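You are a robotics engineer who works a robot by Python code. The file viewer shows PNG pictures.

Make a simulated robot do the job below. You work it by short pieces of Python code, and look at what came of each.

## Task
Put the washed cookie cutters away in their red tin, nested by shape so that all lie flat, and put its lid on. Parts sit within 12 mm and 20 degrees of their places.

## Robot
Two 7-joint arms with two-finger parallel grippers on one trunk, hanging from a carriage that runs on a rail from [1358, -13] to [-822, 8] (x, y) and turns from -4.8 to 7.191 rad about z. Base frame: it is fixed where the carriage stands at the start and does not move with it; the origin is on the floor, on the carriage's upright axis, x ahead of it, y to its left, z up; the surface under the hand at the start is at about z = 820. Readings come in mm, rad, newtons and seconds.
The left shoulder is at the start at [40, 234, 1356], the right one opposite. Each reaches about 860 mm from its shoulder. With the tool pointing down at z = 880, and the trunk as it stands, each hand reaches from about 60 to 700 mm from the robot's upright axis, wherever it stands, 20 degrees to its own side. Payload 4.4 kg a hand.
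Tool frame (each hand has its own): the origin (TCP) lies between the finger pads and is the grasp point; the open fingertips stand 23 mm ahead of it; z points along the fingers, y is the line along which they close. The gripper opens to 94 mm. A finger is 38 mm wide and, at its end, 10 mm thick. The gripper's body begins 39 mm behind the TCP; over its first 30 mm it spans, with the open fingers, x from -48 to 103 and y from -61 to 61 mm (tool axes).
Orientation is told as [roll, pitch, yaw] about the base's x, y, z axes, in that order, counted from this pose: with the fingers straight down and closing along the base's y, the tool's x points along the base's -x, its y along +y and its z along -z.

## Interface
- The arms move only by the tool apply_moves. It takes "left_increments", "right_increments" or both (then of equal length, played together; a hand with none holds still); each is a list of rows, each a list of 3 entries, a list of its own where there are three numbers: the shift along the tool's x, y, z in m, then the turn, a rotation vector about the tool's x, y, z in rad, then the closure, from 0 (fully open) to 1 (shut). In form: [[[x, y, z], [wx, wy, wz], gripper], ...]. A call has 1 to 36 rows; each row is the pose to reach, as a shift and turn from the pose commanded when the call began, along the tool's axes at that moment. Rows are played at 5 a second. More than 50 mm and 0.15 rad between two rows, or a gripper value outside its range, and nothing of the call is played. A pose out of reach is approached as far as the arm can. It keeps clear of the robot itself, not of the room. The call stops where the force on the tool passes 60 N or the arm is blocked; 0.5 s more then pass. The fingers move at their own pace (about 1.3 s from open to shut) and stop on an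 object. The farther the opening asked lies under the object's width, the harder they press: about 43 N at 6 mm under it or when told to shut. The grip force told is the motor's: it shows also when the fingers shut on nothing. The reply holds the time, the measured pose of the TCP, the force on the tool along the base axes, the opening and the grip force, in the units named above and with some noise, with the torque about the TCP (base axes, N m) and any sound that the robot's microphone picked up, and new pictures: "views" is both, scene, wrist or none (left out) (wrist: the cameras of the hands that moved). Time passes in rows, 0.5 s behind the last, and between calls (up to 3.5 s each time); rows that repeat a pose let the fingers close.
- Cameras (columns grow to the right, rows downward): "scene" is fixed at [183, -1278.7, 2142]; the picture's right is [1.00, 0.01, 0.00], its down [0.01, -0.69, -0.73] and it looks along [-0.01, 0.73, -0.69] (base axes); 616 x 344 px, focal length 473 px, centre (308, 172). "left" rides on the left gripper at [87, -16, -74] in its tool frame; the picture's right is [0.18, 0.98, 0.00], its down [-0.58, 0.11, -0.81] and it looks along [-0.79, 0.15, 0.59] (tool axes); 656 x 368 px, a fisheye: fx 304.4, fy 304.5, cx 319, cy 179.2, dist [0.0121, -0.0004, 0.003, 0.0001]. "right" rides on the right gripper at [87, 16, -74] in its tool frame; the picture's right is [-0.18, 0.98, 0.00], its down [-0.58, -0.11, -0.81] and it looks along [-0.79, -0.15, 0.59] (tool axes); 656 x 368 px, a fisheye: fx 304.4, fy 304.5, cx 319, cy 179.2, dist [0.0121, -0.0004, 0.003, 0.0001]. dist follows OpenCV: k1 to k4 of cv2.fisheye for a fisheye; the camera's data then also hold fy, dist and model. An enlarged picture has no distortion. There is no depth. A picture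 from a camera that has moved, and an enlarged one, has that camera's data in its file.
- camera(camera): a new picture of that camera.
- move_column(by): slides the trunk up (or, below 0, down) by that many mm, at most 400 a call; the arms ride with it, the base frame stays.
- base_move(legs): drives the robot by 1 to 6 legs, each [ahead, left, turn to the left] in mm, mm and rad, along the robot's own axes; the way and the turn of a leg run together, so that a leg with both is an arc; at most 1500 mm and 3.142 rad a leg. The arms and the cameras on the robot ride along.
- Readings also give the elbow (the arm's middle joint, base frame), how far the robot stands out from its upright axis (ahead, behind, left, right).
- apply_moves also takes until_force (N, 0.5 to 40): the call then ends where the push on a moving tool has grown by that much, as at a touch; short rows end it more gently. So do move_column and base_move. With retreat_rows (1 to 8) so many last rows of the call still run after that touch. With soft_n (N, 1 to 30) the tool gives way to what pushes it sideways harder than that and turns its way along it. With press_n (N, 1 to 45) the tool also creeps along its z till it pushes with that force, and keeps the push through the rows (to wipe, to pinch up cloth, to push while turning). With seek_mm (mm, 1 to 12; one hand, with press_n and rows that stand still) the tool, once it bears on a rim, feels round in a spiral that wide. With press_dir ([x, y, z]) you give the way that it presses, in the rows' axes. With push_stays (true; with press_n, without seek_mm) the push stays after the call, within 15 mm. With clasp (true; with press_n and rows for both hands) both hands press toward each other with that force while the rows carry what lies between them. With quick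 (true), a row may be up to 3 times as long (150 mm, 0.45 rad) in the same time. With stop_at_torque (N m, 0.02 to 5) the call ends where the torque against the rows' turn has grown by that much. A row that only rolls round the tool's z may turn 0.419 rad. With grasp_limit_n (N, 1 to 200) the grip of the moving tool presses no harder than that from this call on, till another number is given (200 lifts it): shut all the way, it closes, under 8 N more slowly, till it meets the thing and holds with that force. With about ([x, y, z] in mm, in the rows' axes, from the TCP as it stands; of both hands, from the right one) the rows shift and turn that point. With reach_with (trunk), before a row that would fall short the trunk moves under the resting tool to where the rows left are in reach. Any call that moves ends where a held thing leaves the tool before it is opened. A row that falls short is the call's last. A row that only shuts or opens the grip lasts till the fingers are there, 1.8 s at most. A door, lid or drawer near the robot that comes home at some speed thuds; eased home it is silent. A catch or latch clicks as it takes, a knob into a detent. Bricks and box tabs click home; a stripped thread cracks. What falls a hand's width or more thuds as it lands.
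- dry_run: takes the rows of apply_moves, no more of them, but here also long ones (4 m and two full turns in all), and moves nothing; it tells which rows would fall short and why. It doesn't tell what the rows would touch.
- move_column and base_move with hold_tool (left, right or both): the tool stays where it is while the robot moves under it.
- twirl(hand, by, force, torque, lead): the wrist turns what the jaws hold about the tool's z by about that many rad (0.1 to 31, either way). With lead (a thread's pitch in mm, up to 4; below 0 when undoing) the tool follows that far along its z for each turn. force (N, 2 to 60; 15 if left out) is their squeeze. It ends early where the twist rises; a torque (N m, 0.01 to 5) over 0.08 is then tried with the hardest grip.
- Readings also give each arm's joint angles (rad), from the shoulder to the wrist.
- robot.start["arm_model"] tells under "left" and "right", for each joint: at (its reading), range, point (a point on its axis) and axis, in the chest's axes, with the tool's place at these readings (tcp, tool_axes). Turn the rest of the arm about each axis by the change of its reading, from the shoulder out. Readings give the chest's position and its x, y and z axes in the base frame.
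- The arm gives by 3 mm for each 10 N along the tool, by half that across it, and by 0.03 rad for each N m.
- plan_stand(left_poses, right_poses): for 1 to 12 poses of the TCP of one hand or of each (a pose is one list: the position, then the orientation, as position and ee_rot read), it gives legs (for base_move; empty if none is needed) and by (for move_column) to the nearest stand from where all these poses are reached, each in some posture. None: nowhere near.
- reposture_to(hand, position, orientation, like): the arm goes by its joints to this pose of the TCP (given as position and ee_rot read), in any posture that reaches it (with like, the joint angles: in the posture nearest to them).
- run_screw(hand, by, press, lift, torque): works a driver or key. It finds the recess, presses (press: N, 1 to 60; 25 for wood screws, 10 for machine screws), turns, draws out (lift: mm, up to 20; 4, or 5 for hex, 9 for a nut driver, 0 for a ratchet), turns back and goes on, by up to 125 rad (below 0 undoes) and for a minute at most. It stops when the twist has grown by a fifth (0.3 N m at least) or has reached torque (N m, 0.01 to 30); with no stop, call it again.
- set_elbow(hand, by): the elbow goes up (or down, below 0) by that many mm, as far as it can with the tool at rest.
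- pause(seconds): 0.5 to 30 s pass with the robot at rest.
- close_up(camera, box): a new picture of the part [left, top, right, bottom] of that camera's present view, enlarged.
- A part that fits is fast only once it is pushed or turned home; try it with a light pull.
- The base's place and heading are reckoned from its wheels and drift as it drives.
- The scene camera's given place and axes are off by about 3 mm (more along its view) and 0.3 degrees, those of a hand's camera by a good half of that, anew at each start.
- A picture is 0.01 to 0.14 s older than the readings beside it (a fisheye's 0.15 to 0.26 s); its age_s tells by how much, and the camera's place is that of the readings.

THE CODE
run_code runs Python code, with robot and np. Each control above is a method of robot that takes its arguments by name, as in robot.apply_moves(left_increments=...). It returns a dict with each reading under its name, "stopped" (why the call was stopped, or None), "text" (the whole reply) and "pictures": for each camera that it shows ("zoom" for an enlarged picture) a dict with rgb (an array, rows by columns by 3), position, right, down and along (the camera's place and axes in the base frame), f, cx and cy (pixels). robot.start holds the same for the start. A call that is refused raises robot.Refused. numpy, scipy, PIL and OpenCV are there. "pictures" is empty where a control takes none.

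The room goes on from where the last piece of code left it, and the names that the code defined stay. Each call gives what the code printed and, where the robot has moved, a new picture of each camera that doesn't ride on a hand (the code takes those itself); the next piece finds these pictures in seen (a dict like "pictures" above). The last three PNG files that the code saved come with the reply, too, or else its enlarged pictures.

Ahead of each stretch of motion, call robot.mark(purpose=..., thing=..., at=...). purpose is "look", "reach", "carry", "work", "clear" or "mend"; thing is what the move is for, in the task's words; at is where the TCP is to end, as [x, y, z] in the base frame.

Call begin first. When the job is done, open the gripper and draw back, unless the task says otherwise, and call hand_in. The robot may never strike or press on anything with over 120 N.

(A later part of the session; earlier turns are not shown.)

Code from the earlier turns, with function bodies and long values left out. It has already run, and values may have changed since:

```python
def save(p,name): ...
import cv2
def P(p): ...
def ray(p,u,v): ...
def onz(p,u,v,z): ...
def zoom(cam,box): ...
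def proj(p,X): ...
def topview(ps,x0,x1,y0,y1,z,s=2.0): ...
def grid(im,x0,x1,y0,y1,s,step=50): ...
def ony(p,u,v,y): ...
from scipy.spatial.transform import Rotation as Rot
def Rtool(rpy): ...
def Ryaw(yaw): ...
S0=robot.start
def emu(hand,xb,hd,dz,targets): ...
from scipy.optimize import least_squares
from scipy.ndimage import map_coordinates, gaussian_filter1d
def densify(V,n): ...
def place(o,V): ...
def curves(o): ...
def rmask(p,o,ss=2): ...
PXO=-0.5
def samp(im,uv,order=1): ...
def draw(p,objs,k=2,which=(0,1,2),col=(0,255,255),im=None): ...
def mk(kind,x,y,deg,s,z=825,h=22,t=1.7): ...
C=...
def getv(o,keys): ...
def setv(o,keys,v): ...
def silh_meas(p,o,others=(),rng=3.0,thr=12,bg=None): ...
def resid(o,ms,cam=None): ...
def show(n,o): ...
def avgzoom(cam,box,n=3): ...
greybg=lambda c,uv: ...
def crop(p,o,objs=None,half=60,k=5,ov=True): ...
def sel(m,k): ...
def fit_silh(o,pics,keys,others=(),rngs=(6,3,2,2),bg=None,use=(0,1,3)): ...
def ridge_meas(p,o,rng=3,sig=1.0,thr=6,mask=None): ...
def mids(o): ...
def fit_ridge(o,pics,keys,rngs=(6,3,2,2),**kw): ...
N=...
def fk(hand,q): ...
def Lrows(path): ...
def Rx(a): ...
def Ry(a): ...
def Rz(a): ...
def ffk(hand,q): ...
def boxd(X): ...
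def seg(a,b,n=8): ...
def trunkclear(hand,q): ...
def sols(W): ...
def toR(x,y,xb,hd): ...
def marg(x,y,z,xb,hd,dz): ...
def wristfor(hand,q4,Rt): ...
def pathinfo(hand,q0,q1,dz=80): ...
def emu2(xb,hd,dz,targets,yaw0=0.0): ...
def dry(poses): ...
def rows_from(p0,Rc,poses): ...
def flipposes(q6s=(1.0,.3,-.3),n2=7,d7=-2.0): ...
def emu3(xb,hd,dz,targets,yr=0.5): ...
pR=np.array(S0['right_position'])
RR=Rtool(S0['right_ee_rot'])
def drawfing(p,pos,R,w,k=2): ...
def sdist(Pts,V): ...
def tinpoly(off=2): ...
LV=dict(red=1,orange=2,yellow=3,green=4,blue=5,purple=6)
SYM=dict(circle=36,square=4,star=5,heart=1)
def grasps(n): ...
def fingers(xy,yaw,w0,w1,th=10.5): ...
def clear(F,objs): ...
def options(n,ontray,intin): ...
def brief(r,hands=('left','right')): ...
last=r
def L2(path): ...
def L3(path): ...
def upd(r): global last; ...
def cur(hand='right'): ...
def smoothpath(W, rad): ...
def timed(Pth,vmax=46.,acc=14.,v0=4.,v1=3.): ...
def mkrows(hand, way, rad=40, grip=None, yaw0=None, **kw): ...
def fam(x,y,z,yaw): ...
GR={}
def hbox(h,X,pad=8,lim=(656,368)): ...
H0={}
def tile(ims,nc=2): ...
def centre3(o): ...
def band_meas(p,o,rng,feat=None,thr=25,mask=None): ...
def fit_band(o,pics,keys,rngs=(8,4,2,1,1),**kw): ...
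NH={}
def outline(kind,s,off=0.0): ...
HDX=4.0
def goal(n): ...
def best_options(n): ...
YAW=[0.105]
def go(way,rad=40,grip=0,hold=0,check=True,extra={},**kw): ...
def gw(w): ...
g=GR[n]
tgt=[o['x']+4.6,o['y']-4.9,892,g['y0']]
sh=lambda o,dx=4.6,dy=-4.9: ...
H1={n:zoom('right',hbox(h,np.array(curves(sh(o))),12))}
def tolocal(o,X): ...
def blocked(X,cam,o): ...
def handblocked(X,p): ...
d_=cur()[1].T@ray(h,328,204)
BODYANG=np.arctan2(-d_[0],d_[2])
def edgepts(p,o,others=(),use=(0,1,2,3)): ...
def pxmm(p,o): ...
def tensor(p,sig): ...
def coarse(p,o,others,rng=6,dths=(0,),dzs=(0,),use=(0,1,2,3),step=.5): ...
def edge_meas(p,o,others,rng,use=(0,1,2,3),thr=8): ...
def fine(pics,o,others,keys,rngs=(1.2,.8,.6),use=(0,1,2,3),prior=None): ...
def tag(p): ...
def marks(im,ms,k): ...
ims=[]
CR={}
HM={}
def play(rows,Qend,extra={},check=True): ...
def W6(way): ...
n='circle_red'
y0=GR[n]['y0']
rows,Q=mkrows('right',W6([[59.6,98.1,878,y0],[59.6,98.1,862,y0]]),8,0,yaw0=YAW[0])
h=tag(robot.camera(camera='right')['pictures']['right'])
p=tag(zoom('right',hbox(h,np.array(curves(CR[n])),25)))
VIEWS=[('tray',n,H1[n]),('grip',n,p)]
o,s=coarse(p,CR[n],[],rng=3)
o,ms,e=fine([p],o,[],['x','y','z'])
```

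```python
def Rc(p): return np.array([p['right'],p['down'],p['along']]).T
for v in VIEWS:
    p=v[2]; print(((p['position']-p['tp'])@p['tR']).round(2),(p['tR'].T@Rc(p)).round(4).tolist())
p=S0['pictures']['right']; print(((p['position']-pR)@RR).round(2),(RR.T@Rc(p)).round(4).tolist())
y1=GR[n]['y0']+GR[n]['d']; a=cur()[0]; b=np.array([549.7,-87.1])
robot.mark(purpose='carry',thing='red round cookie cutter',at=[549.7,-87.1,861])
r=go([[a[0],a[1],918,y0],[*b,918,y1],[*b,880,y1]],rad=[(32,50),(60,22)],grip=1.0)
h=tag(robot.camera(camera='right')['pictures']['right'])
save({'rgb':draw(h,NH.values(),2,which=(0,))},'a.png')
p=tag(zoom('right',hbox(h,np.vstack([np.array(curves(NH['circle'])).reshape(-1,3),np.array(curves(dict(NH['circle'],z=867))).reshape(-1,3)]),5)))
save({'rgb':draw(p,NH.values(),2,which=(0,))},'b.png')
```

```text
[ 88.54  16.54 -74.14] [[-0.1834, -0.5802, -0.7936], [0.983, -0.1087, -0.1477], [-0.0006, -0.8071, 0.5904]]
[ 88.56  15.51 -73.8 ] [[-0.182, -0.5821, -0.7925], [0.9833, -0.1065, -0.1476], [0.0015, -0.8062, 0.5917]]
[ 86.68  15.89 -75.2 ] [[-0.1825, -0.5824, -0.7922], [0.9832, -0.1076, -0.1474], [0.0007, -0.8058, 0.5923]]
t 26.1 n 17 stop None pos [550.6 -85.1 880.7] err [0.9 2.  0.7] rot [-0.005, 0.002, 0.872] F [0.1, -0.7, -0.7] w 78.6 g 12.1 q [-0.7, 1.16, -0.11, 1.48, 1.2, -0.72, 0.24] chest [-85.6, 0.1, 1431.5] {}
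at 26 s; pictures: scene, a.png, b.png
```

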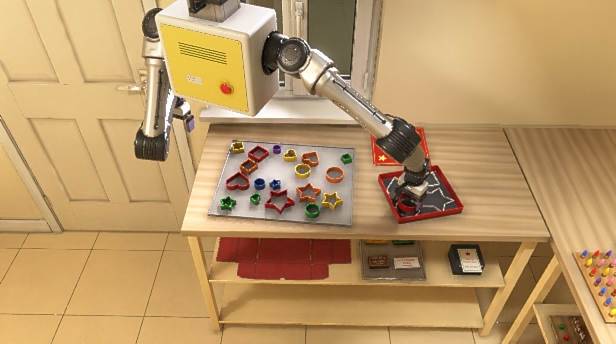

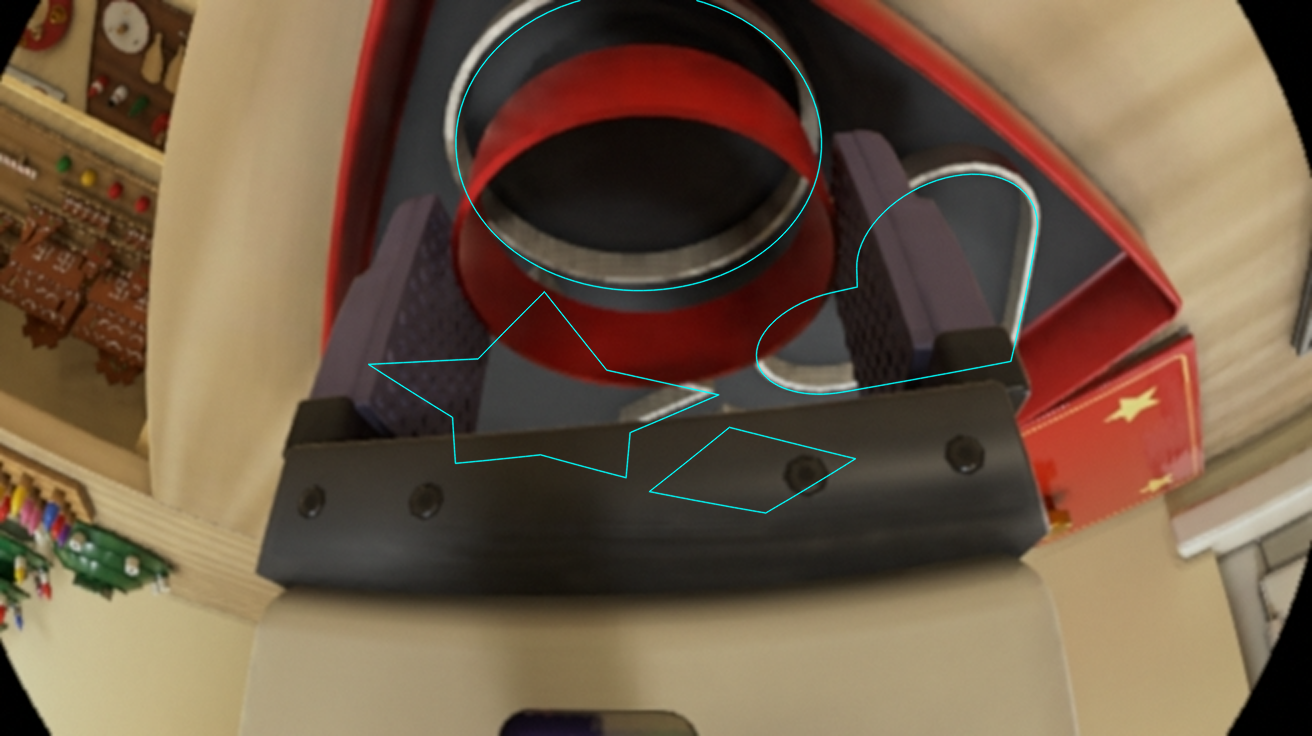

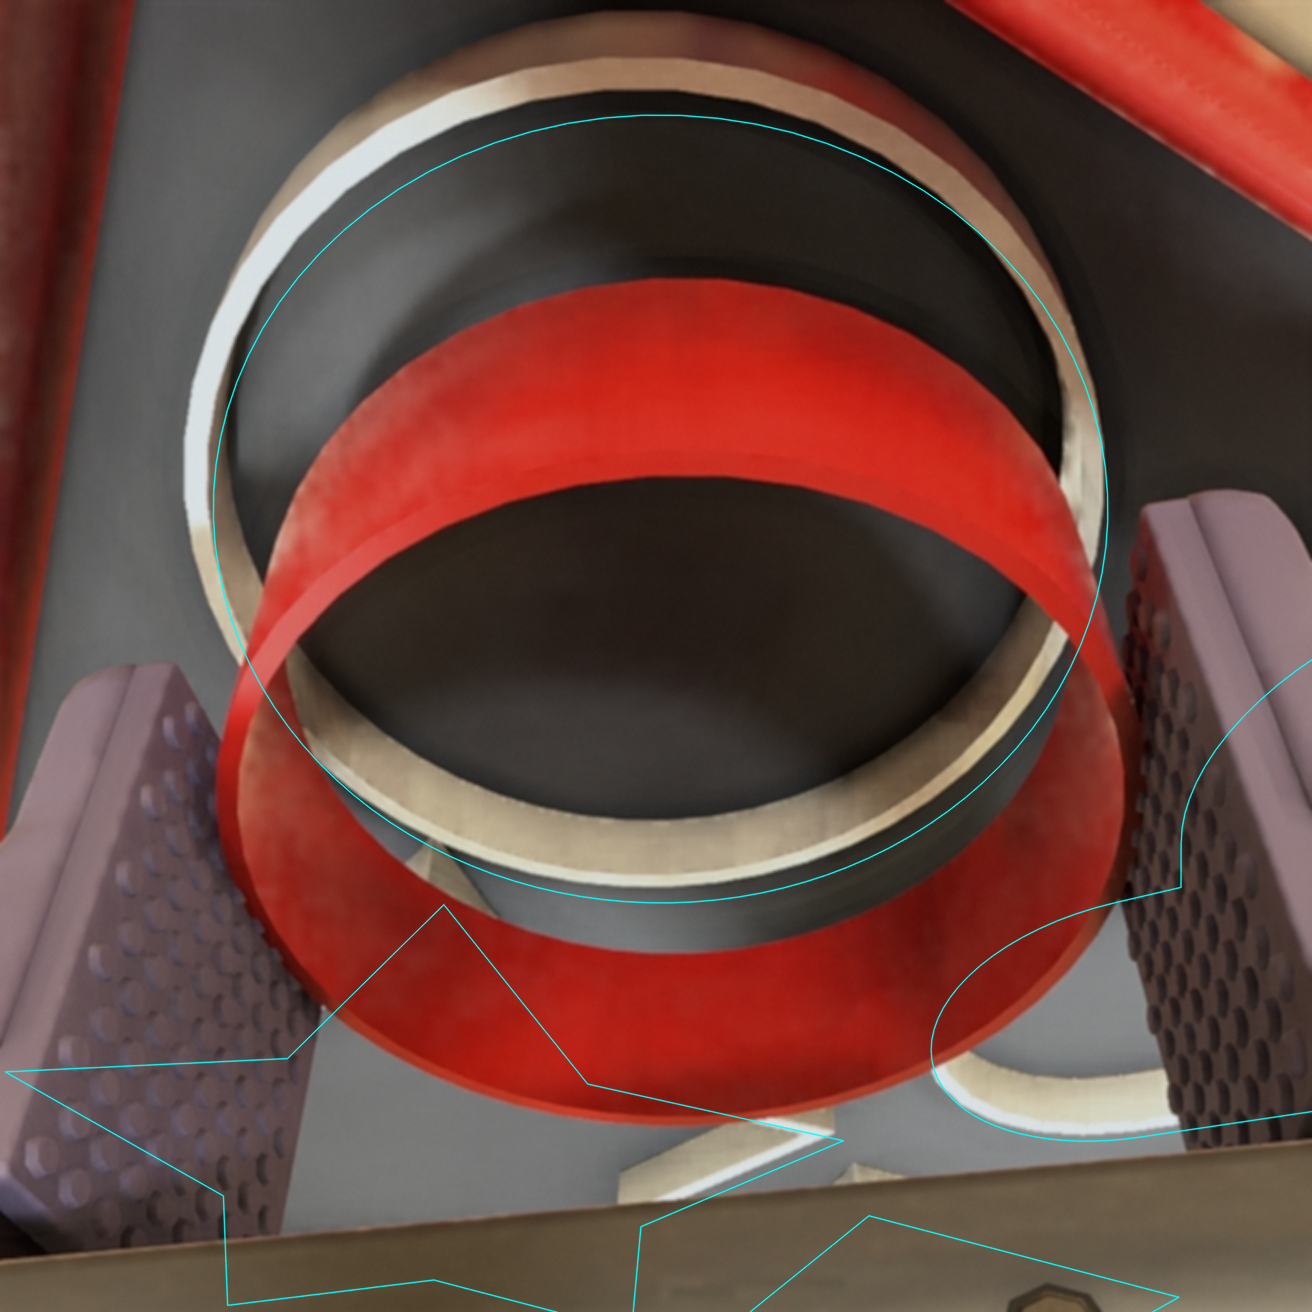

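```python
RM=np.array([[-0.1826,-0.5816,-0.7928],[0.9832,-0.1076,-0.1476],[0.0005,-0.8064,0.5915]]); u_,_,vt=np.linalg.svd(RM); RM=u_@vt; PM=np.array([87.4,16.,-74.4])
def tag(p):
    # one consistent tool pose: mean of the reading and the picture's own; the camera is put on the nominal mount
    tp,tR=cur(); u_,_,vt=np.linalg.svd(Rc(p)@RM.T); R2=u_@vt
    R=tR@Rot.from_rotvec(Rot.from_matrix(tR.T@R2).as_rotvec()/2).as_matrix()
    t=(tp+np.asarray(p['position'])-R2@PM)/2
    p=dict(p); p['tp'],p['tR']=t,R; p['position']=t+R@PM; Rcam=R@RM; p['right'],p['down'],p['along']=Rcam.T
    p['w']=last['right_gripper_width']; p['t']=last['time']; p['q']=last['right_joint angles']; return p
def tilt(o,a,b):
    c=np.array([o['x'],o['y'],o['z']+o['h']]); T=np.eye(4); T[:3,:3]=Rot.from_rotvec([a,b,0]).as_matrix(); T[:3,3]=c-T[:3,:3]@c; return T
_setv=setv
def setv(o,keys,v):
    o=_setv(o,keys,v)
    if 'a' in o: o['T']=tilt(o,o['a']/100,o['b']/100)
    return o
def org(o,top=False): 
    X=np.array([o['x'],o['y'],o['z']+(o['h'] if top else 0)]); return X@o['T'][:3,:3].T+o['T'][:3,3] if 'T' in o else X
p=tag(zoom('right',hbox(h,np.vstack([np.array(curves(NH['circle'])).reshape(-1,3),np.array(curves(dict(NH['circle'],z=867))).reshape(-1,3)]),5)))
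c=p['tp']+p['tR']@[-.6,.8,12.7]; held=dict(C[n],x=c[0],y=c[1],z=c[2]-24)
held,s=coarse(p,held,[],rng=3,dzs=(-1,0,1)); held.update(a=0,b=0); held,ms,e=fine([p],held,[],['x','y','z','a','b']); show('held',held); print(s,e,held['a'],held['b'],'tool',(org(held,True)-p['tp'])@p['tR'])
k=dict(NH['circle'],h=8.5,z=824); k,s=coarse(p,k,[held],rng=5,dzs=(-1,0,1,2)); k,ms2,e=fine([p],k,[held],['x','y','z','h','t']); show('nest',k); print(s,e,k['z']+k['h'])
print('tcp',p['tp'],'held bottom',org(held),'corr',org(k)-org(held))
save({'rgb':marks(draw(p,[held,k],2,which=(0,1,2)),ms+ms2,2)},'a.png')
for nm in N:
    q=dict(NH[nm],h=8.5,z=NH[nm]['z']+1.5); q,_,e=fine([H0[nm]],q,[],['x','y','z','h','t'],rngs=(2,1.2,.8,.6)); show(nm,q); print(e,q['z']+q['h'])
```

```text
held           x 550.3 y -83.3 th 0.0 s [40.29] z 844.7 h 24.00 t 1.75 0.6911316794715233 0.05218436448965023 -0.3167581570519624 -0.5339417052771642 tool [-1.72234549  1.29620454 12.02761199]
nest           x 547.9 y -89.8 th 0.0 s [45.05] z 823.5 h 9.81 t 2.14 0.7066351747602946 0.04169472960593459 833.3428375193408
tcp [550.1540261  -85.44084855 880.76846017] held bottom [550.43250104 -83.40215167 844.73499408] corr [ -2.5587134   -6.4342625  -21.20570628]
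circle         x 549.3 y -86.1 th 0.0 s [45.05] z 823.4 h 9.60 t 2.18 0.04081798429743303 832.963050868523
square         x 649.0 y 65.7 th 13.3 s [35.98] z 824.9 h 8.92 t 2.26 0.04376204581735395 833.7910335962316
star           x 660.2 y -43.0 th -4.7 s [69.18 38.68] z 824.8 h 9.08 t 2.38 0.05423840712444538 833.9098095961905
heart          x 535.2 y 7.5 th 103.3 s [29.6  26.28 71.59] z 824.1 h 9.22 t 2.27 0.06422304973076072 833.3158158526824
at 26 s; pictures: a.png
```

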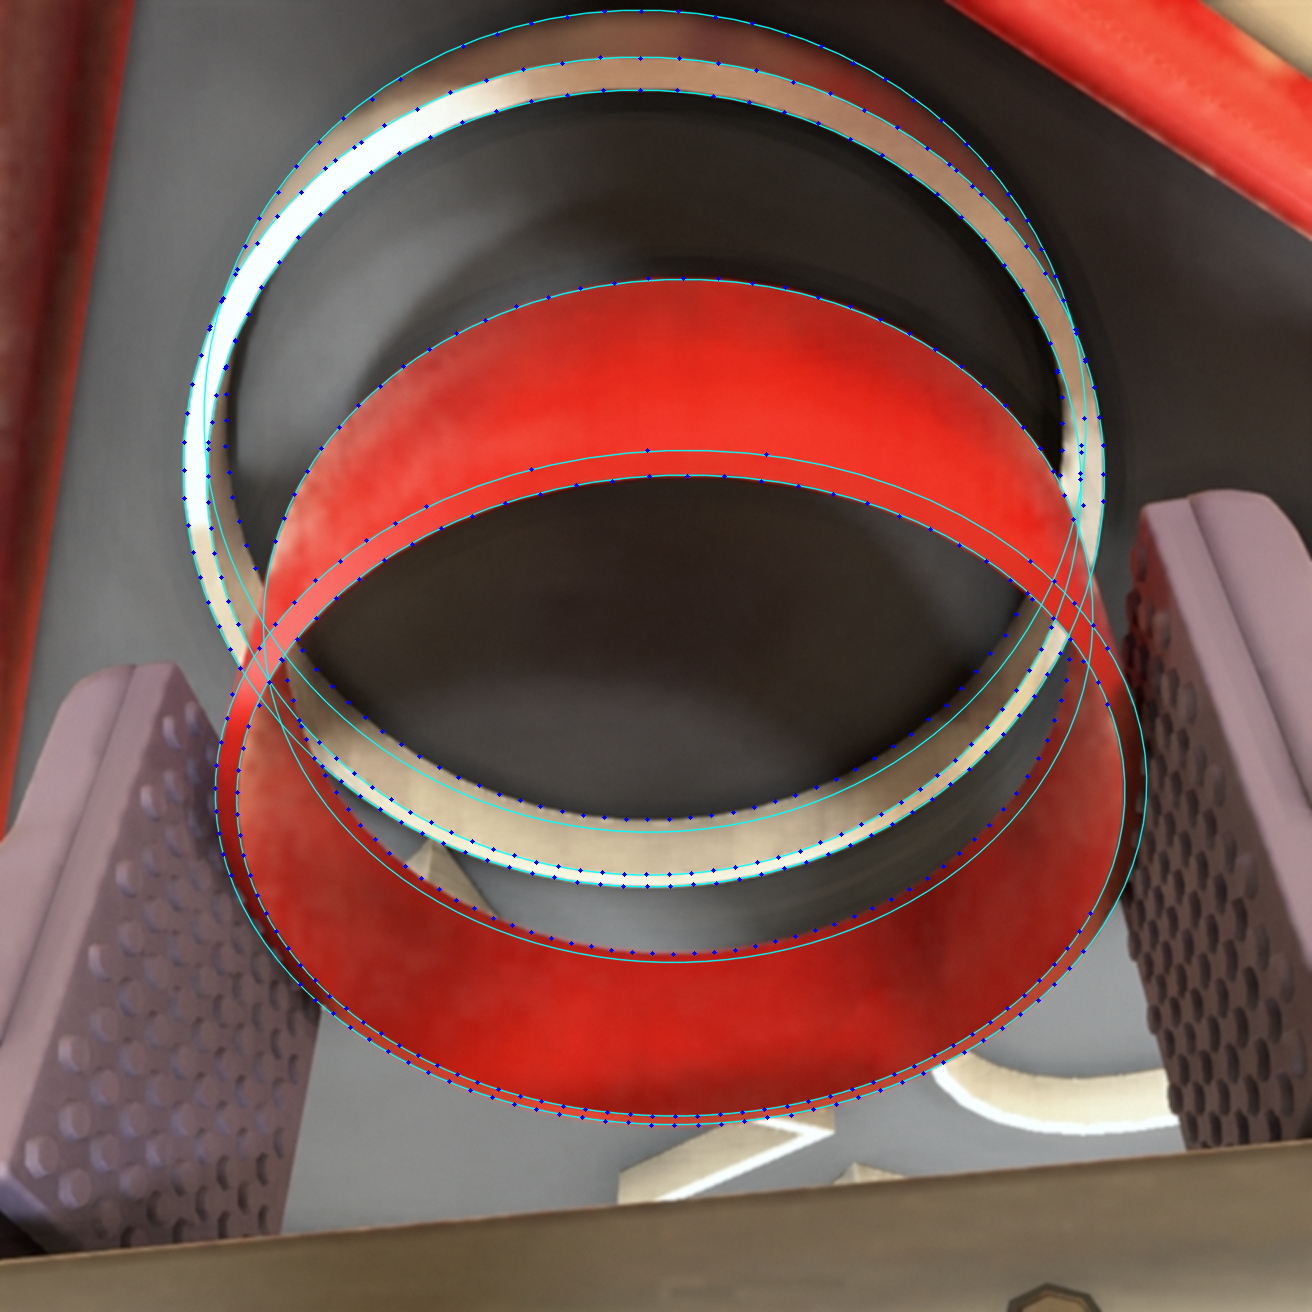

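```python
VIEWS.append(('hover',n,p)); NH['circle'].update(x=k['x'],y=k['y'])
for nm in NH: NH[nm].update(z=823.5,h=9.9,t=2.15)
def relrows(steps,g):
    # steps: world shift (3) and world rotvec (3), from the commanded pose
    R=cur()[1]; return [[[float(a) for a in R.T@np.array(s[:3])/1000],[float(a) for a in R.T@np.array(s[3:6])],float(g)] for s in steps]
d=org(k)-org(held); e=last['right_ee_rot']; rv=[-e[0]*0,-e[1]*0,0]
steps=[[d[0]*.7,d[1]*.7,-2.5,0,0,0],[d[0],d[1],-6,0,0,0],[d[0],d[1],-11,0,0,0],[d[0],d[1],-16,0,0,0],[d[0],d[1],-20,0,0,0],[d[0],d[1],d[2]-.8,0,0,0]]
r=play(relrows(steps,1),np.r_[p['tp']+d,0,0,y1],dict(until_force=3))
h=tag(robot.camera(camera='right')['pictures']['right'])
p=tag(zoom('right',hbox(h,np.array(curves(dict(k,h=24))),15)))
c=p['tp']+p['tR']@[-1.7,1.3,12.0]; held=dict(C[n],x=c[0],y=c[1],z=c[2]-24)
held,s=coarse(p,held,[k],rng=3,dzs=(-1,0,1)); held.update(a=0,b=0); held,ms,e=fine([p],held,[k],['x','y','z','a','b']); show('held',held); print(s,e,held['a'],held['b'],'tool',(org(held,True)-p['tp'])@p['tR'])
k,s=coarse(p,NH['circle'],[held],rng=3,dzs=(-1,0,1)); k,ms2,e=fine([p],k,[held],['x','y','z']); show('nest',k); print(s,e,'corr',org(k)-org(held))
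save({'rgb':marks(draw(p,[held,k],1,which=(0,)),ms+ms2,1)},'a.png')
```

```text
t 27.7 n 6 stop None pos [547.9 -91.6 859.2] err [ 0.3  0.3 -0.4] rot [-0.003, 0.002, 0.872] F [-0.5, 0.0, 1.6] w 78.6 g 12.4 q [-0.64, 1.1, -0.16, 1.4, 1.19, -0.72, 0.18] ch 1431.6 ["right joints allow a turn about the tool's z of: [4.887, -3.316]"]
held           x 548.3 y -89.4 th 0.0 s [40.29] z 823.8 h 24.00 t 1.75 0.6951141462706393 0.05197623833246724 -0.0484102643321029 -0.3401559248674539 tool [-1.800813    1.29301895 12.13038238]
nest           x 547.1 y -89.0 th 0.0 s [45.05] z 823.5 h 9.90 t 2.15 0.675543844704775 0.05782264706799728 corr [-1.30497124  0.49781873 -0.278433  ]
at 28 s; pictures: scene, a.png
```

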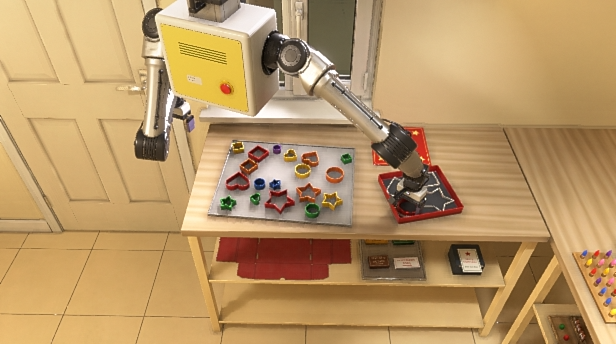

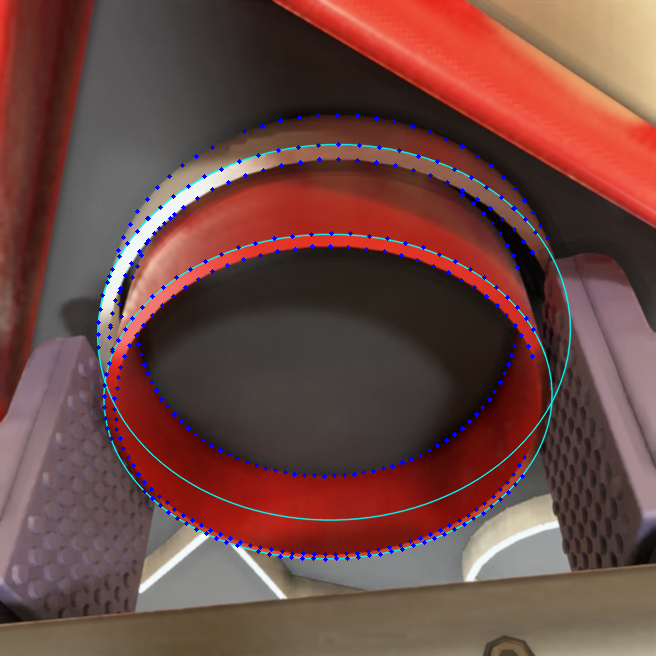

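```python
VIEWS.append(('down',n,p))
PM=np.array([87.4,14.7,-74.4]); PM0=np.array([87.4,16.,-74.4])
def tag(p):
    tp,tR=cur(); u_,_,vt=np.linalg.svd(Rc(p)@RM.T); R2=u_@vt
    R=tR@Rot.from_rotvec(Rot.from_matrix(tR.T@R2).as_rotvec()/2).as_matrix()
    t=(tp+np.asarray(p['position'])-R2@PM0)/2
    p=dict(p); p['tp'],p['tR']=t,R; p['position']=t+R@PM; p['right'],p['down'],p['along']=(R@RMC).T
    p['w']=last['right_gripper_width']; p['t']=last['time']; p['q']=last['right_joint angles']; return p
RMC=RM.copy()
CE=np.array([0,0,y1]); TPE=p['tp'].copy()   # commanded orientation, best estimate of the TCP
corr=-1.3*p['tR'][:,1]
PLACED={n:dict(C[n],x=held['x']+corr[0],y=held['y']+corr[1],z=823.5)}
kx,ky=547.4+corr[0],-89.3+corr[1]; d0=np.array([kx-549.3,ky+86.1])
for nm,(x,y) in dict(circle=(549.3,-86.1),square=(649.6,65.8),star=(661.0,-43.1),heart=(535.5,7.5)).items(): NH[nm].update(x=x+d0[0],y=y+d0[1])
OFF=np.array([5.8,-9.7])
CR={k_:dict(o,x=o['x']+OFF[0],y=o['y']+OFF[1]) for k_,o in C.items()}
def path_rows(way,rad,grip,start=None,**kw):
    s=np.r_[TPE,CE] if start is None else np.array(start,float)
    Q=timed(smoothpath([s]+[np.array(w,float) for w in W6(way)],rad),**kw)
    return [(q,grip((i+1)/len(Q),q) if callable(grip) else grip) for i,q in enumerate(Q)]
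def run(seq,extra={},check=True):
    global CE,TPE
    rows=rows_from(TPE,Rtool(CE),[(q[:3],Rtool(q[3:6]),g) for q,g in seq])
    r=play(rows,seq[-1][0],extra,check)
    TPE=np.array(r['right_position'],float)
    if r['stopped'] is None: CE=np.array(seq[-1][0][3:6])
    else: CE=np.array([CE[0],CE[1],YAW[0]])
    return r
def graspxy(n,o): return place(o,GR[n]['xy'][None])[0]
def graspyaw(n,o):
    if o['kind']=='circle': return GR[n]['y0']
    return GR[n]['y0']+(o['th']-C[n]['th'])
def name(n): k,c=n.split('_'); return '%s %s cookie cutter'%(c,dict(circle='round').get(k,k))
def preopen(n): return min(GR[n]['w']+11,94)
ZT=912.
def release_and_go(n,prev,wrel=None,zh=889,via=[]):
    w=last['right_gripper_width']; wrel=wrel or min(w+10,94); s=np.r_[TPE,CE]; o=CR[n]; xy=graspxy(n,o); yaw=graspyaw(n,o)
    robot.mark(purpose='reach',thing=name(n)+', after letting go of the '+name(prev),at=[float(xy[0]),float(xy[1]),864.])
    seq=[(s,gw(wrel))]+path_rows([[s[0],s[1],ZT,s[5]]]+via+[[*xy,ZT,yaw],[*xy,zh,yaw]],[(ZT-s[2]-24,50)]+[60]*len(via)+[(70,20)],lambda f,q:gw(wrel) if f<.22 else gw(preopen(n)))
    return run(seq)
def shot(objs,pad=12):
    h=tag(robot.camera(camera='right')['pictures']['right'])
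    X=np.vstack([np.array(curves(o)).reshape(-1,3) for o in objs]); return tag(zoom('right',hbox(h,X,pad)))
def look_tray(n):
    global TPE
    o=CR[n]; p=shot([o]); TPE=p['tp'].copy()
    oth=[q for k_,q in CR.items() if k_!=n and k_ not in PLACED and np.hypot(q['x']-o['x'],q['y']-o['y'])<120]
    q,s=coarse(p,o,oth,rng=5,dzs=(-1,0,1),dths=(0,) if o['kind']=='circle' else (-.025,0,.025))
    q,ms,e=fine([p],q,oth,['x','y','z']+([] if o['kind']=='circle' else ['th']))
    show(n,q); print('moved %.1f %.1f %.1fdeg score %.2f e %.3f n %d/%d'%(q['x']-o['x'],q['y']-o['y'],np.degrees(q['th']-o['th']),s,e,len(ms[0]['uv']),ms[0]['tot']))
    VIEWS.append(('tray',n,p,q)); save({'rgb':marks(draw(p,[q],1,which=(0,)),ms,1)},'a.png')
    return q,(s>.45 and e<.13 and abs(q['z']-825)<2)
n='circle_orange'; GR[n]=[g for g in best_options(n) if abs(g['y0']-np.radians(60))<.05][0]; print(np.degrees([GR[n]['y0'],GR[n]['y0']+GR[n]['d']]),GR[n]['c0'],GR[n]['c1'])
r=release_and_go(n,'circle_red',wrel=87)
q,ok=look_tray(n); print(ok)
save(zoom('scene',[370,163,476,225]),'b.png')
```

```text
[60. 50.] 40.89643585297605 9.858083138880664
t 31.2 n 13 stop None pos [281.5  76.2 887. ] err [-0.3 -0.4 -2. ] rot [-0.001, -0.002, 1.053] F [0.3, 0.5, 0.3] w 82.9 g 0.1 q [-0.39, 0.77, -0.46, 2.03, 0.44, -1.3, 0.78] ch 1431.5 ["right joints allow a turn about the tool's z of: [2.967, -4.887]"]
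circle_orange  x 282.4 y 77.0 th 0.0 s [35.74] z 824.5 h 24.00 t 1.75 moved 0.6 0.4 0.0deg score 0.68 e 0.047 n 280/282
True
at 31 s; pictures: scene, a.png, b.png
```

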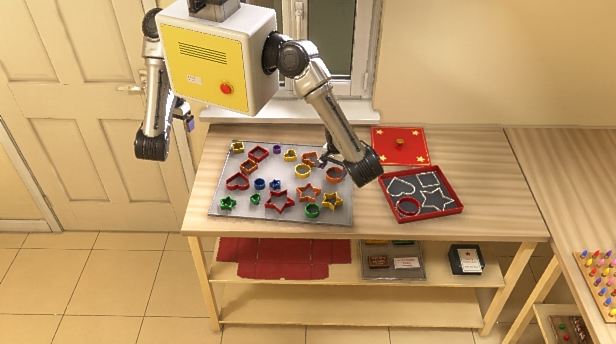

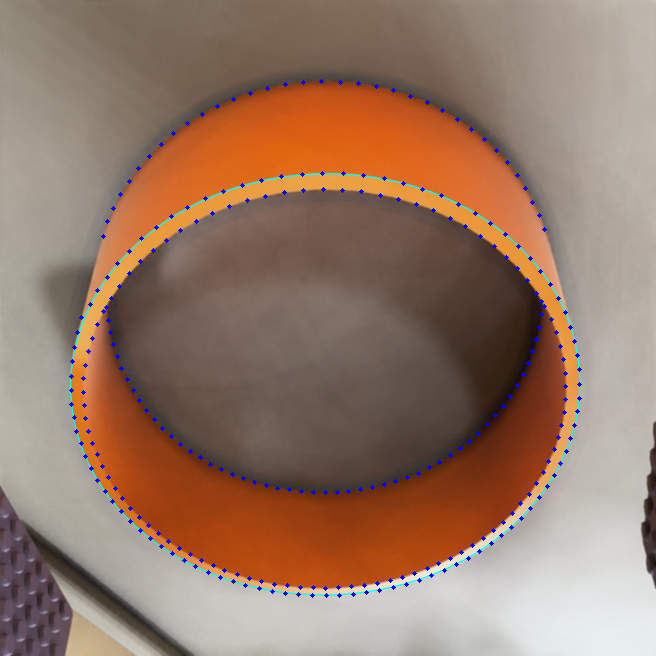

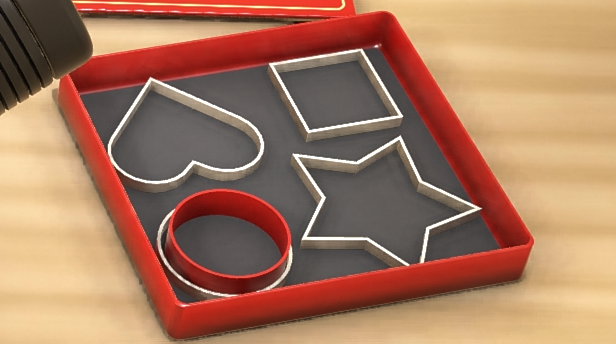

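```python
ZC_=917.
def parent(n):
    k,c=n.split('_'); lv=LV[c]
    return NH[k] if lv==1 else PLACED[k+'_'+list(LV)[lv-2]]
def target(n,par=None):
    # pose for n: centred in the next larger one, drawn a little toward the middle of the nest
    par=par or parent(n); k=C[n]['kind']
    xy=place(par,np.array([[HDX if k=='heart' else 0,0]]))[0]
    return dict(C[n],x=xy[0],y=xy[1],th=par['th'],z=823.5)
def wrapsym(a,kind):
    per=2*np.pi/SYM[kind]; return (a+per/2)%per-per/2
def pick_and_carry(n,q,depth=8.,force=14,via=[]):
    global INH
    xy=graspxy(n,q); yaw=graspyaw(n,q); zg=q['z']+24+23-depth; g=target(n)
    d=GR[n]['d'] if q['kind']=='circle' else GR[n]['d']+wrapsym(g['th']-q['th']-GR[n]['d'],q['kind'])
    b=place(dict(g,th=q['th']+d),GR[n]['xy'][None])[0]; par=parent(n); zh=par['z']+par['h']+8+(47-depth)
    robot.mark(purpose='reach',thing=name(n),at=[float(xy[0]),float(xy[1]),float(zg)])
    seq=path_rows([[*xy,zg+13,yaw],[*xy,zg,yaw]],6,gw(preopen(n)),acc=6,v0=3,v1=2)
    seq.append((seq[-1][0],1.0))
    r=run(seq,dict(grasp_limit_n=force))
    w=r['right_gripper_width']
    if not (GR[n]['w']-4.5<w<GR[n]['w']+2.5): raise RuntimeError('width %.1f, expected %.1f'%(w,GR[n]['w']))
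    INH=dict(loc=(np.array([q['x'],q['y'],q['z']+24])-[*xy,zg])@Ryaw(yaw),dth=q['th']-yaw)
    s=np.r_[TPE,CE]
    robot.mark(purpose='carry',thing=name(n),at=[float(b[0]),float(b[1]),float(zh-22)])
    return run(path_rows([[s[0],s[1],ZC_,yaw]]+via+[[*b,ZC_,yaw+d],[*b,zh,yaw+d]],[(ZC_-s[2]-26,50)]+[60]*len(via)+[(70,ZC_-zh-4)],1.0))
def nest_others(n):
    k=C[n]['kind']; return [NH[k]]+[o for m,o in PLACED.items() if m.startswith(k)]
def look_nest(n,low=False,fn='a.png'):
    global TPE,INH
    k=C[n]['kind']; par=parent(n); tp,tR=cur(); c=tp+tR@INH['loc']; rot=[] if k=='circle' else ['th']
    held=dict(C[n],x=c[0],y=c[1],z=c[2]-24,th=INH['dth']+YAW[0])
    p=shot([held,dict(par,z=par['z']+par['h']-5,h=5)],10); TPE=p['tp'].copy(); c=p['tp']+p['tR']@INH['loc']; held.update(x=c[0],y=c[1],z=c[2]-24)
    oth=nest_others(n)
    held,s,=coarse(p,held,oth if low else [],rng=1 if low else 4,dzs=(0,) if low else (-1.5,0,1.5),dths=(0,) if k=='circle' or low else (-.06,-.03,0,.03,.06))
    held.update(a=0,b=0); held,ms,e=fine([p],held,oth if low else [],['x','y','z','a','b']+rot,prior=dict(a=(0,.1),b=(0,.1)))
    INH=dict(loc=(org(held,True)-p['tp'])@p['tR'],dth=held['th']-np.arctan2(-p['tR'][1,0],-p['tR'][0,0]))
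    print('held tool',INH['loc'].round(1),'tilt %.1f %.1f deg'%(np.degrees(held['a']/100),np.degrees(held['b']/100)),'bottom z %.1f score %.2f e %.3f n %d/%d'%(org(held)[2],s,e,len(ms[0]['uv']),ms[0]['tot']))
    occ=[held]+[o for o in oth if o is not par]
    q,s2=coarse(p,par,occ,rng=2 if low else 3,dzs=(-1,0,1),dths=(0,) if k=='circle' else (-.03,-.015,0,.015,.03),use=(0,2,3))
    q,ms2,e2=fine([p],q,occ,['x','y','z']+rot,use=(0,2,3))
    print('outer x %.1f y %.1f z %.1f th %.1f moved %.1f %.1f %.1fdeg score %.2f e %.3f n %d/%d'%(q['x'],q['y'],q['z'],np.degrees(q['th']),q['x']-par['x'],q['y']-par['y'],np.degrees(q['th']-par['th']),s2,e2,len(ms2[0]['uv']),ms2[0]['tot']))
    save({'rgb':marks(draw(p,[held,q],1,which=(0,)),ms+ms2,1)},fn); VIEWS.append(('low' if low else 'nest',n,p,held,q))
    hb=org(held); g=target(n,q); dth=0 if k=='circle' else wrapsym(g['th']-held['th'],k)
    clr=(-sdist(curves(held)[1][:,:2],place(q,outline(k,q['s'],q['t'])))).min()
    print('to go %.1f %.1f %.1fdeg, clearance now %.1f'%(g['x']-hb[0],g['y']-hb[1],np.degrees(dth),clr))
    ok=s>.42 and s2>.42 and e<.13 and e2<.13 and abs(q['z']-823.5)<2 and np.hypot(held['a'],held['b'])<5
    return dict(p=p,held=held,par=q,g=g,dth=dth,ok=ok,clr=clr)
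r=pick_and_carry(n,q); m=look_nest(n); print(m['ok'])
```

```text
t 33.7 n 5 stop None pos [281.9  74.9 862.8] err [-0.5 -2.1 -0.7] rot [0.0, -0.002, 1.051] F [0.1, 0.3, -0.1] w 69.5 g 12.2 q [-0.37, 0.74, -0.48, 1.95, 0.43, -1.25, 0.75] ch 1431.5 ["right joints allow a turn about the tool's z of: [2.967, -5.061]"]
t 36.5 n 12 stop None pos [548.9 -89.6 897.3] err [-0.4  0.7  2.8] rot [0.001, -0.002, 0.879] F [-0.7, 0.0, -0.5] w 69.4 g 11.6 q [-0.8, 1.22, -0.07, 1.53, 1.24, -0.68, 0.26] ch 1431.5 ["right joints allow a turn about the tool's z of: [5.061, -3.316]"]
held tool [ 0.5 -0.  14.7] tilt 0.0 0.3 deg bottom z 858.1 score 0.71 e 0.051 n 249/251
outer x 548.2 y -91.6 z 820.9 th 0.0 moved -1.2 -1.3 0.0deg score 0.61 e 0.070 n 221/221
to go -0.5 -2.1 0.0deg, clearance now 0.6
False
at 37 s; pictures: scene, a.png
```

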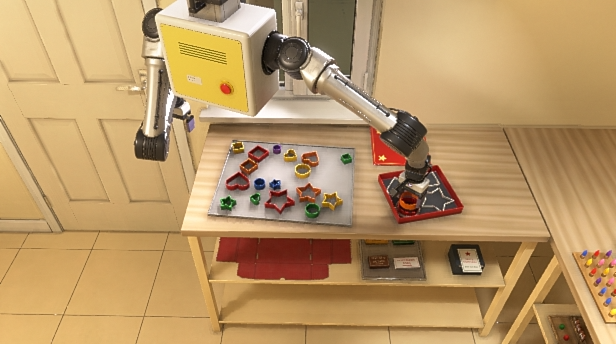

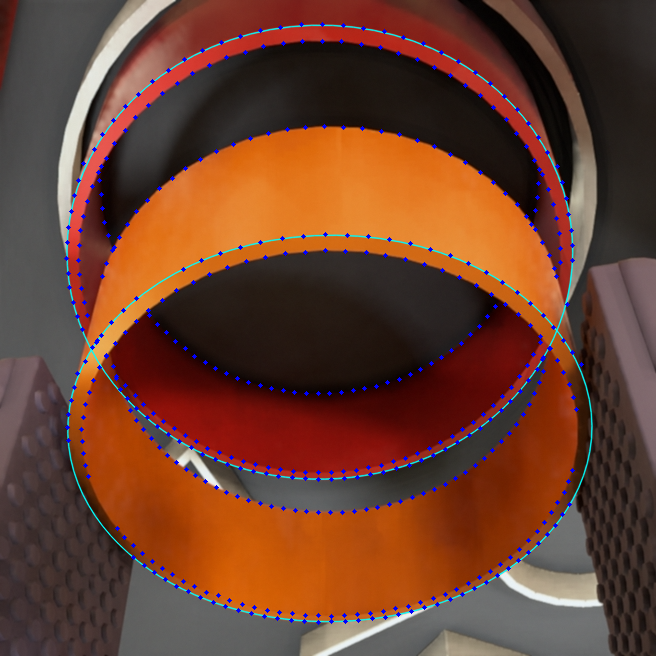

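```python
r=robot.camera(camera='right'); print(r['text'],r['taken'],P(r['pictures']['right'])); print(P(m['p'])['position'],m['p']['age_s'])
m2=look_nest(n)
```

```text
taken  {'position': array([ 481.1, -145.9,  970.6]), 'right': array([-0.6385,  0.7695,  0.0025]), 'down': array([0.4563, 0.376 , 0.8066]), 'along': array([ 0.6197,  0.5161, -0.5912]), 'f': 304.4, 'cx': 319.0, 'cy': 179.2, 'fy': 304.5, 'dist': array([ 0.0121, -0.0004,  0.003 ,  0.0001]), 'model': 'fisheye', 'age_s': 0.168}
[ 481.94315765 -147.21168239  971.06795953] 0.168
held tool [ 0.5 -0.  14.6] tilt 0.1 0.3 deg bottom z 858.1 score 0.74 e 0.047 n 250/251
outer x 548.1 y -91.6 z 820.9 th 0.0 moved -1.2 -1.3 0.0deg score 0.63 e 0.074 n 221/221
to go -0.5 -2.1 0.0deg, clearance now 0.6
at 37 s; pictures: a.png
```

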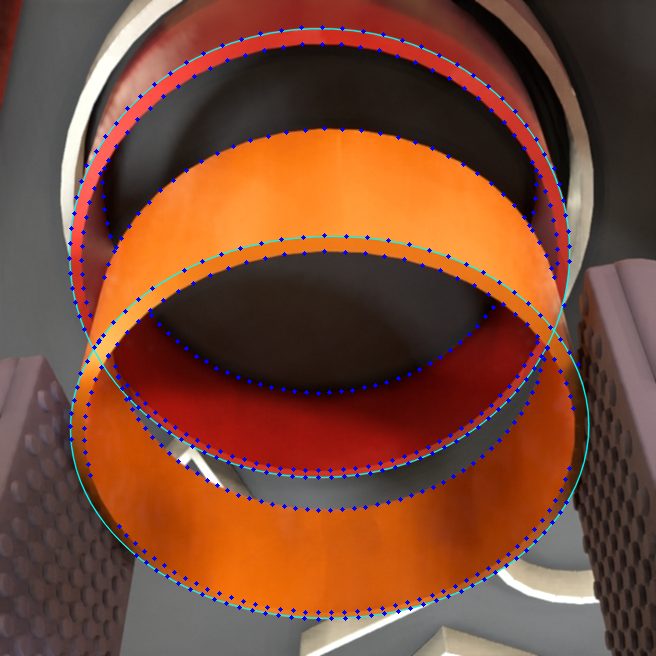

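```python
r=upd(robot.pause(seconds=0.5)); brief(r,('right',))
m=look_nest(n); print(m['ok'],TPE)
```

```text
t 37.0 stopped None | base [-83.1, 0.7, 1.17] chest [-85.6, 0.1, 1431.5]
  right [548.9, -89.6, 897.5] [0.001, -0.002, 0.879] F [0.2, -0.2, 0.1] w 69.4 g 12.1 q [-0.805, 1.22, -0.072, 1.529, 1.239, -0.684, 0.267] elb [441.3, -258.7, 1320.7]
held tool [ 0.5 -0.  14.6] tilt 0.0 0.2 deg bottom z 858.3 score 0.72 e 0.050 n 250/251
outer x 549.3 y -91.1 z 821.9 th 0.0 moved -0.1 -0.8 0.0deg score 0.66 e 0.074 n 217/217
to go 0.6 -1.6 0.0deg, clearance now 1.1
True [549.08401059 -89.20317073 896.93968836]
at 37 s; pictures: scene, a.png
```

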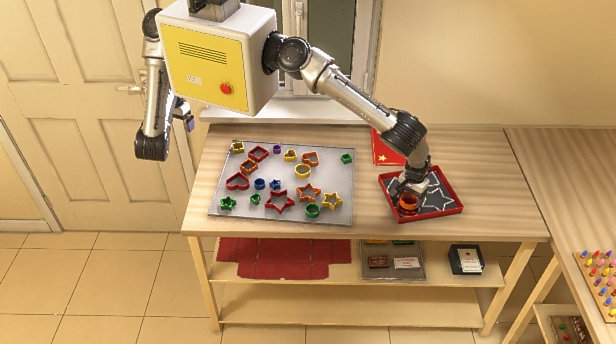

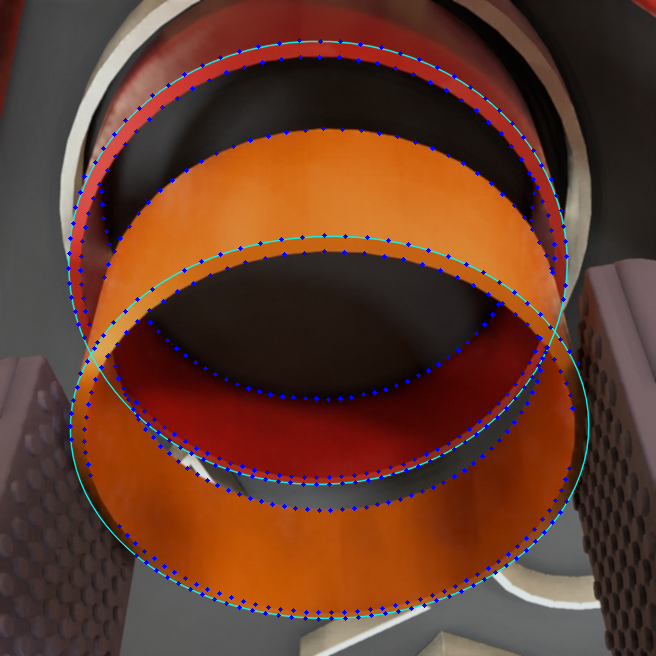

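```python
GAP=1.8
def insert(n,m,gap=None):
    global CE
    p,held,par,g,dth=m['p'],m['held'],m['par'],m['g'],m['dth']; hb=org(held); tp=p['tp']; red=n.endswith('red')
    b=np.array([g['x'],g['y']])+(Rz(dth)@(tp-hb))[:2]
    zend=tp[2]-(hb[2]-par['z'])-.6 if red else par['z']+par['h']+(gap or GAP)+23
    free=hb[2]-par['z']-par['h']; s=np.r_[tp,CE]; e=np.r_[b,zend,CE[0],CE[1],CE[2]+dth]
    lat=np.hypot(*(b-tp[:2]))+abs(dth)*40; k=int(np.clip(np.ceil(lat/3.5),1,5))
    seq=[]
    for i in range(1,k+1):
        q=s+(e-s)*i/k; q[2]=tp[2]-max(free-5,0)*i/k*min(1,4.5*k/max(free-5,1)); seq.append((q,1.))
    z=seq[-1][0][2]; nn=int(np.ceil((z-zend-1.5)/4.9))
    for zz in list(np.linspace(z,zend+1.5,nn+1)[1:])+[zend]:
        q=e.copy(); q[2]=zz; seq.append((q,1.))
    robot.mark(purpose='carry',thing=name(n),at=[float(a) for a in e[:3]])
    r=run(seq,dict(until_force=3))
    if red: pass
    else: PLACED[n.split('_')[0]+'_'+list(LV)[LV[n.split('_')[1]]-2]].update(x=par['x'],y=par['y'],th=par['th'])
    return r
def timed(Pth,vmax=46.,acc=14.,v0=4.,v1=3.,soft=True):
    d=np.diff(Pth,axis=0); ds=np.maximum(np.linalg.norm(d[:,:3],axis=1),np.linalg.norm(d[:,3:6],axis=1)*46/.138)+1e-6
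    s=np.r_[0,np.cumsum(ds)]; L=s[-1]; g=L-(L**.5*np.linspace(1,0,600))**2
    v=np.minimum(vmax,np.minimum(np.sqrt(v0**2+2*acc*g),np.sqrt(v1**2+2*acc*.7*(L-g))))
    if soft: v=np.minimum(v,.55+1.1*(L-g))
    t=np.r_[0,np.cumsum(np.diff(g)/((v[1:]+v[:-1])/2))]; n=max(1,int(np.ceil(t[-1])))
    sg=np.interp(np.arange(1,n+1)/n*t[-1],t,g)
    return np.stack([np.interp(sg,s,Pth[:,k]) for k in range(Pth.shape[1])],1)
print(np.diff(timed(np.array([[0,0,0,0,0,0],[300.,0,0,0,0,0]]))[:,0]).round(1))
r=insert(n,m); m=look_nest(n,low=True); print(m['ok'],'tips over rim',TPE[2]-23-m['par']['z']-24)
```

```text
[23.5 36.5 44.4 44.4 44.2 37.6 28.4 19.   7.9  2.7  0.9]
t 39.2 n 7 stop stopped in row 7 (right hand): the force on the tool changed by as much as was asked; the commanded pose now lies on the row's line, as far along as the tool got pos [549.4 -89.4 869.6] err [-0.3  1.4 -1.1] rot [0.0, -0.002, 0.879] F [0.1, 1.1, -0.1] w 69.4 g 12.4 q [-0.68, 1.14, -0.15, 1.44, 1.22, -0.7, 0.2] ch 1431.5 ["right joints allow a turn about the tool's z of: [5.061, -3.316]", "stopped in row 7 (right hand): the force on the tool changed by as much as was asked; the commanded pose now lies on the row's line, as far along as the tool got"]
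held tool [ 0.4 -0.  14.7] tilt -0.0 0.2 deg bottom z 831.5 score 0.72 e 0.074 n 221/222
outer x 549.8 y -90.7 z 822.1 th 0.0 moved 0.5 0.4 0.0deg score 0.66 e 0.071 n 109/109
to go 0.2 -0.8 0.0deg, clearance now 1.9
True tips over rim 1.0512485666083649
at 39 s; pictures: scene, a.png
```

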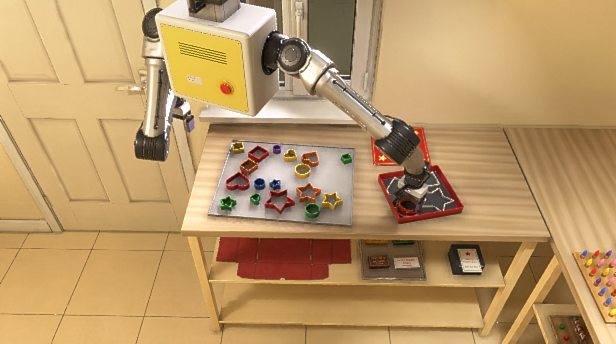

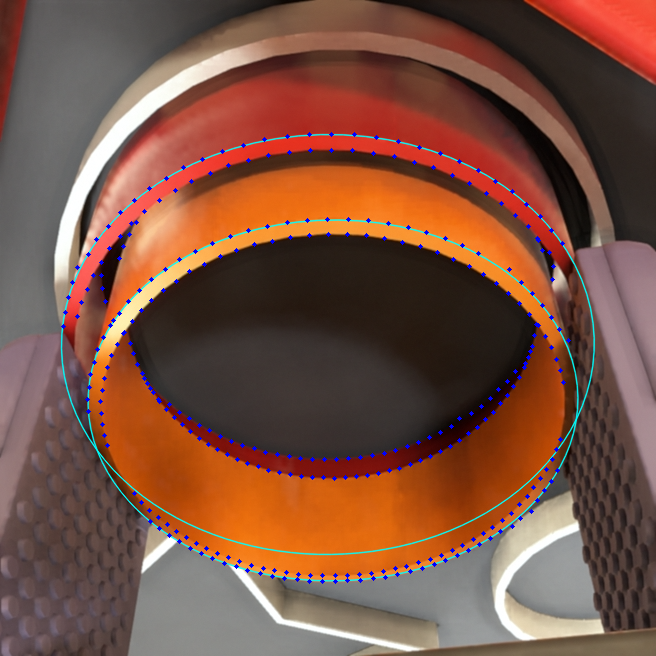

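```python
GAP=2.8
def commit(n,m):
    hb=org(m['held']); PLACED[n]=dict(C[n],x=hb[0],y=hb[1],th=m['held']['th'],z=823.0)
def tinshot(fn='b.png'): 
    z=zoom('scene',[378,165,470,222]); save(z,fn); return z
commit(n,m); prev=n; n='circle_yellow'
GR[n]=[g for g in best_options(n) if abs(g['y0']-np.radians(60))<.05][0]; print(np.degrees([GR[n]['y0'],GR[n]['y0']+GR[n]['d']]),GR[n]['c0'],GR[n]['c1'])
r=release_and_go(n,prev); q,ok=look_tray(n); print(ok); z=tinshot()
```

```text
[60. 60.] 32.762010082693344 12.15223867668508
t 43.2 n 17 stop None pos [153.9  98.4 889.9] err [0.3 1.4 0.9] rot [0.0, -0.003, 1.045] F [0.2, 0.4, -0.4] w 73.5 g 0.1 q [-0.35, 0.52, -0.64, 2.09, 0.17, -1.49, 0.9] ch 1431.5 ["right joints allow a turn about the tool's z of: [2.094, -5.236]"]
circle_yellow  x 154.4 y 96.1 th 0.0 s [31.25] z 823.3 h 24.00 t 1.75 moved 0.9 -0.9 0.0deg score 0.74 e 0.065 n 279/282
True
at 43 s; pictures: scene, a.png, b.png
```

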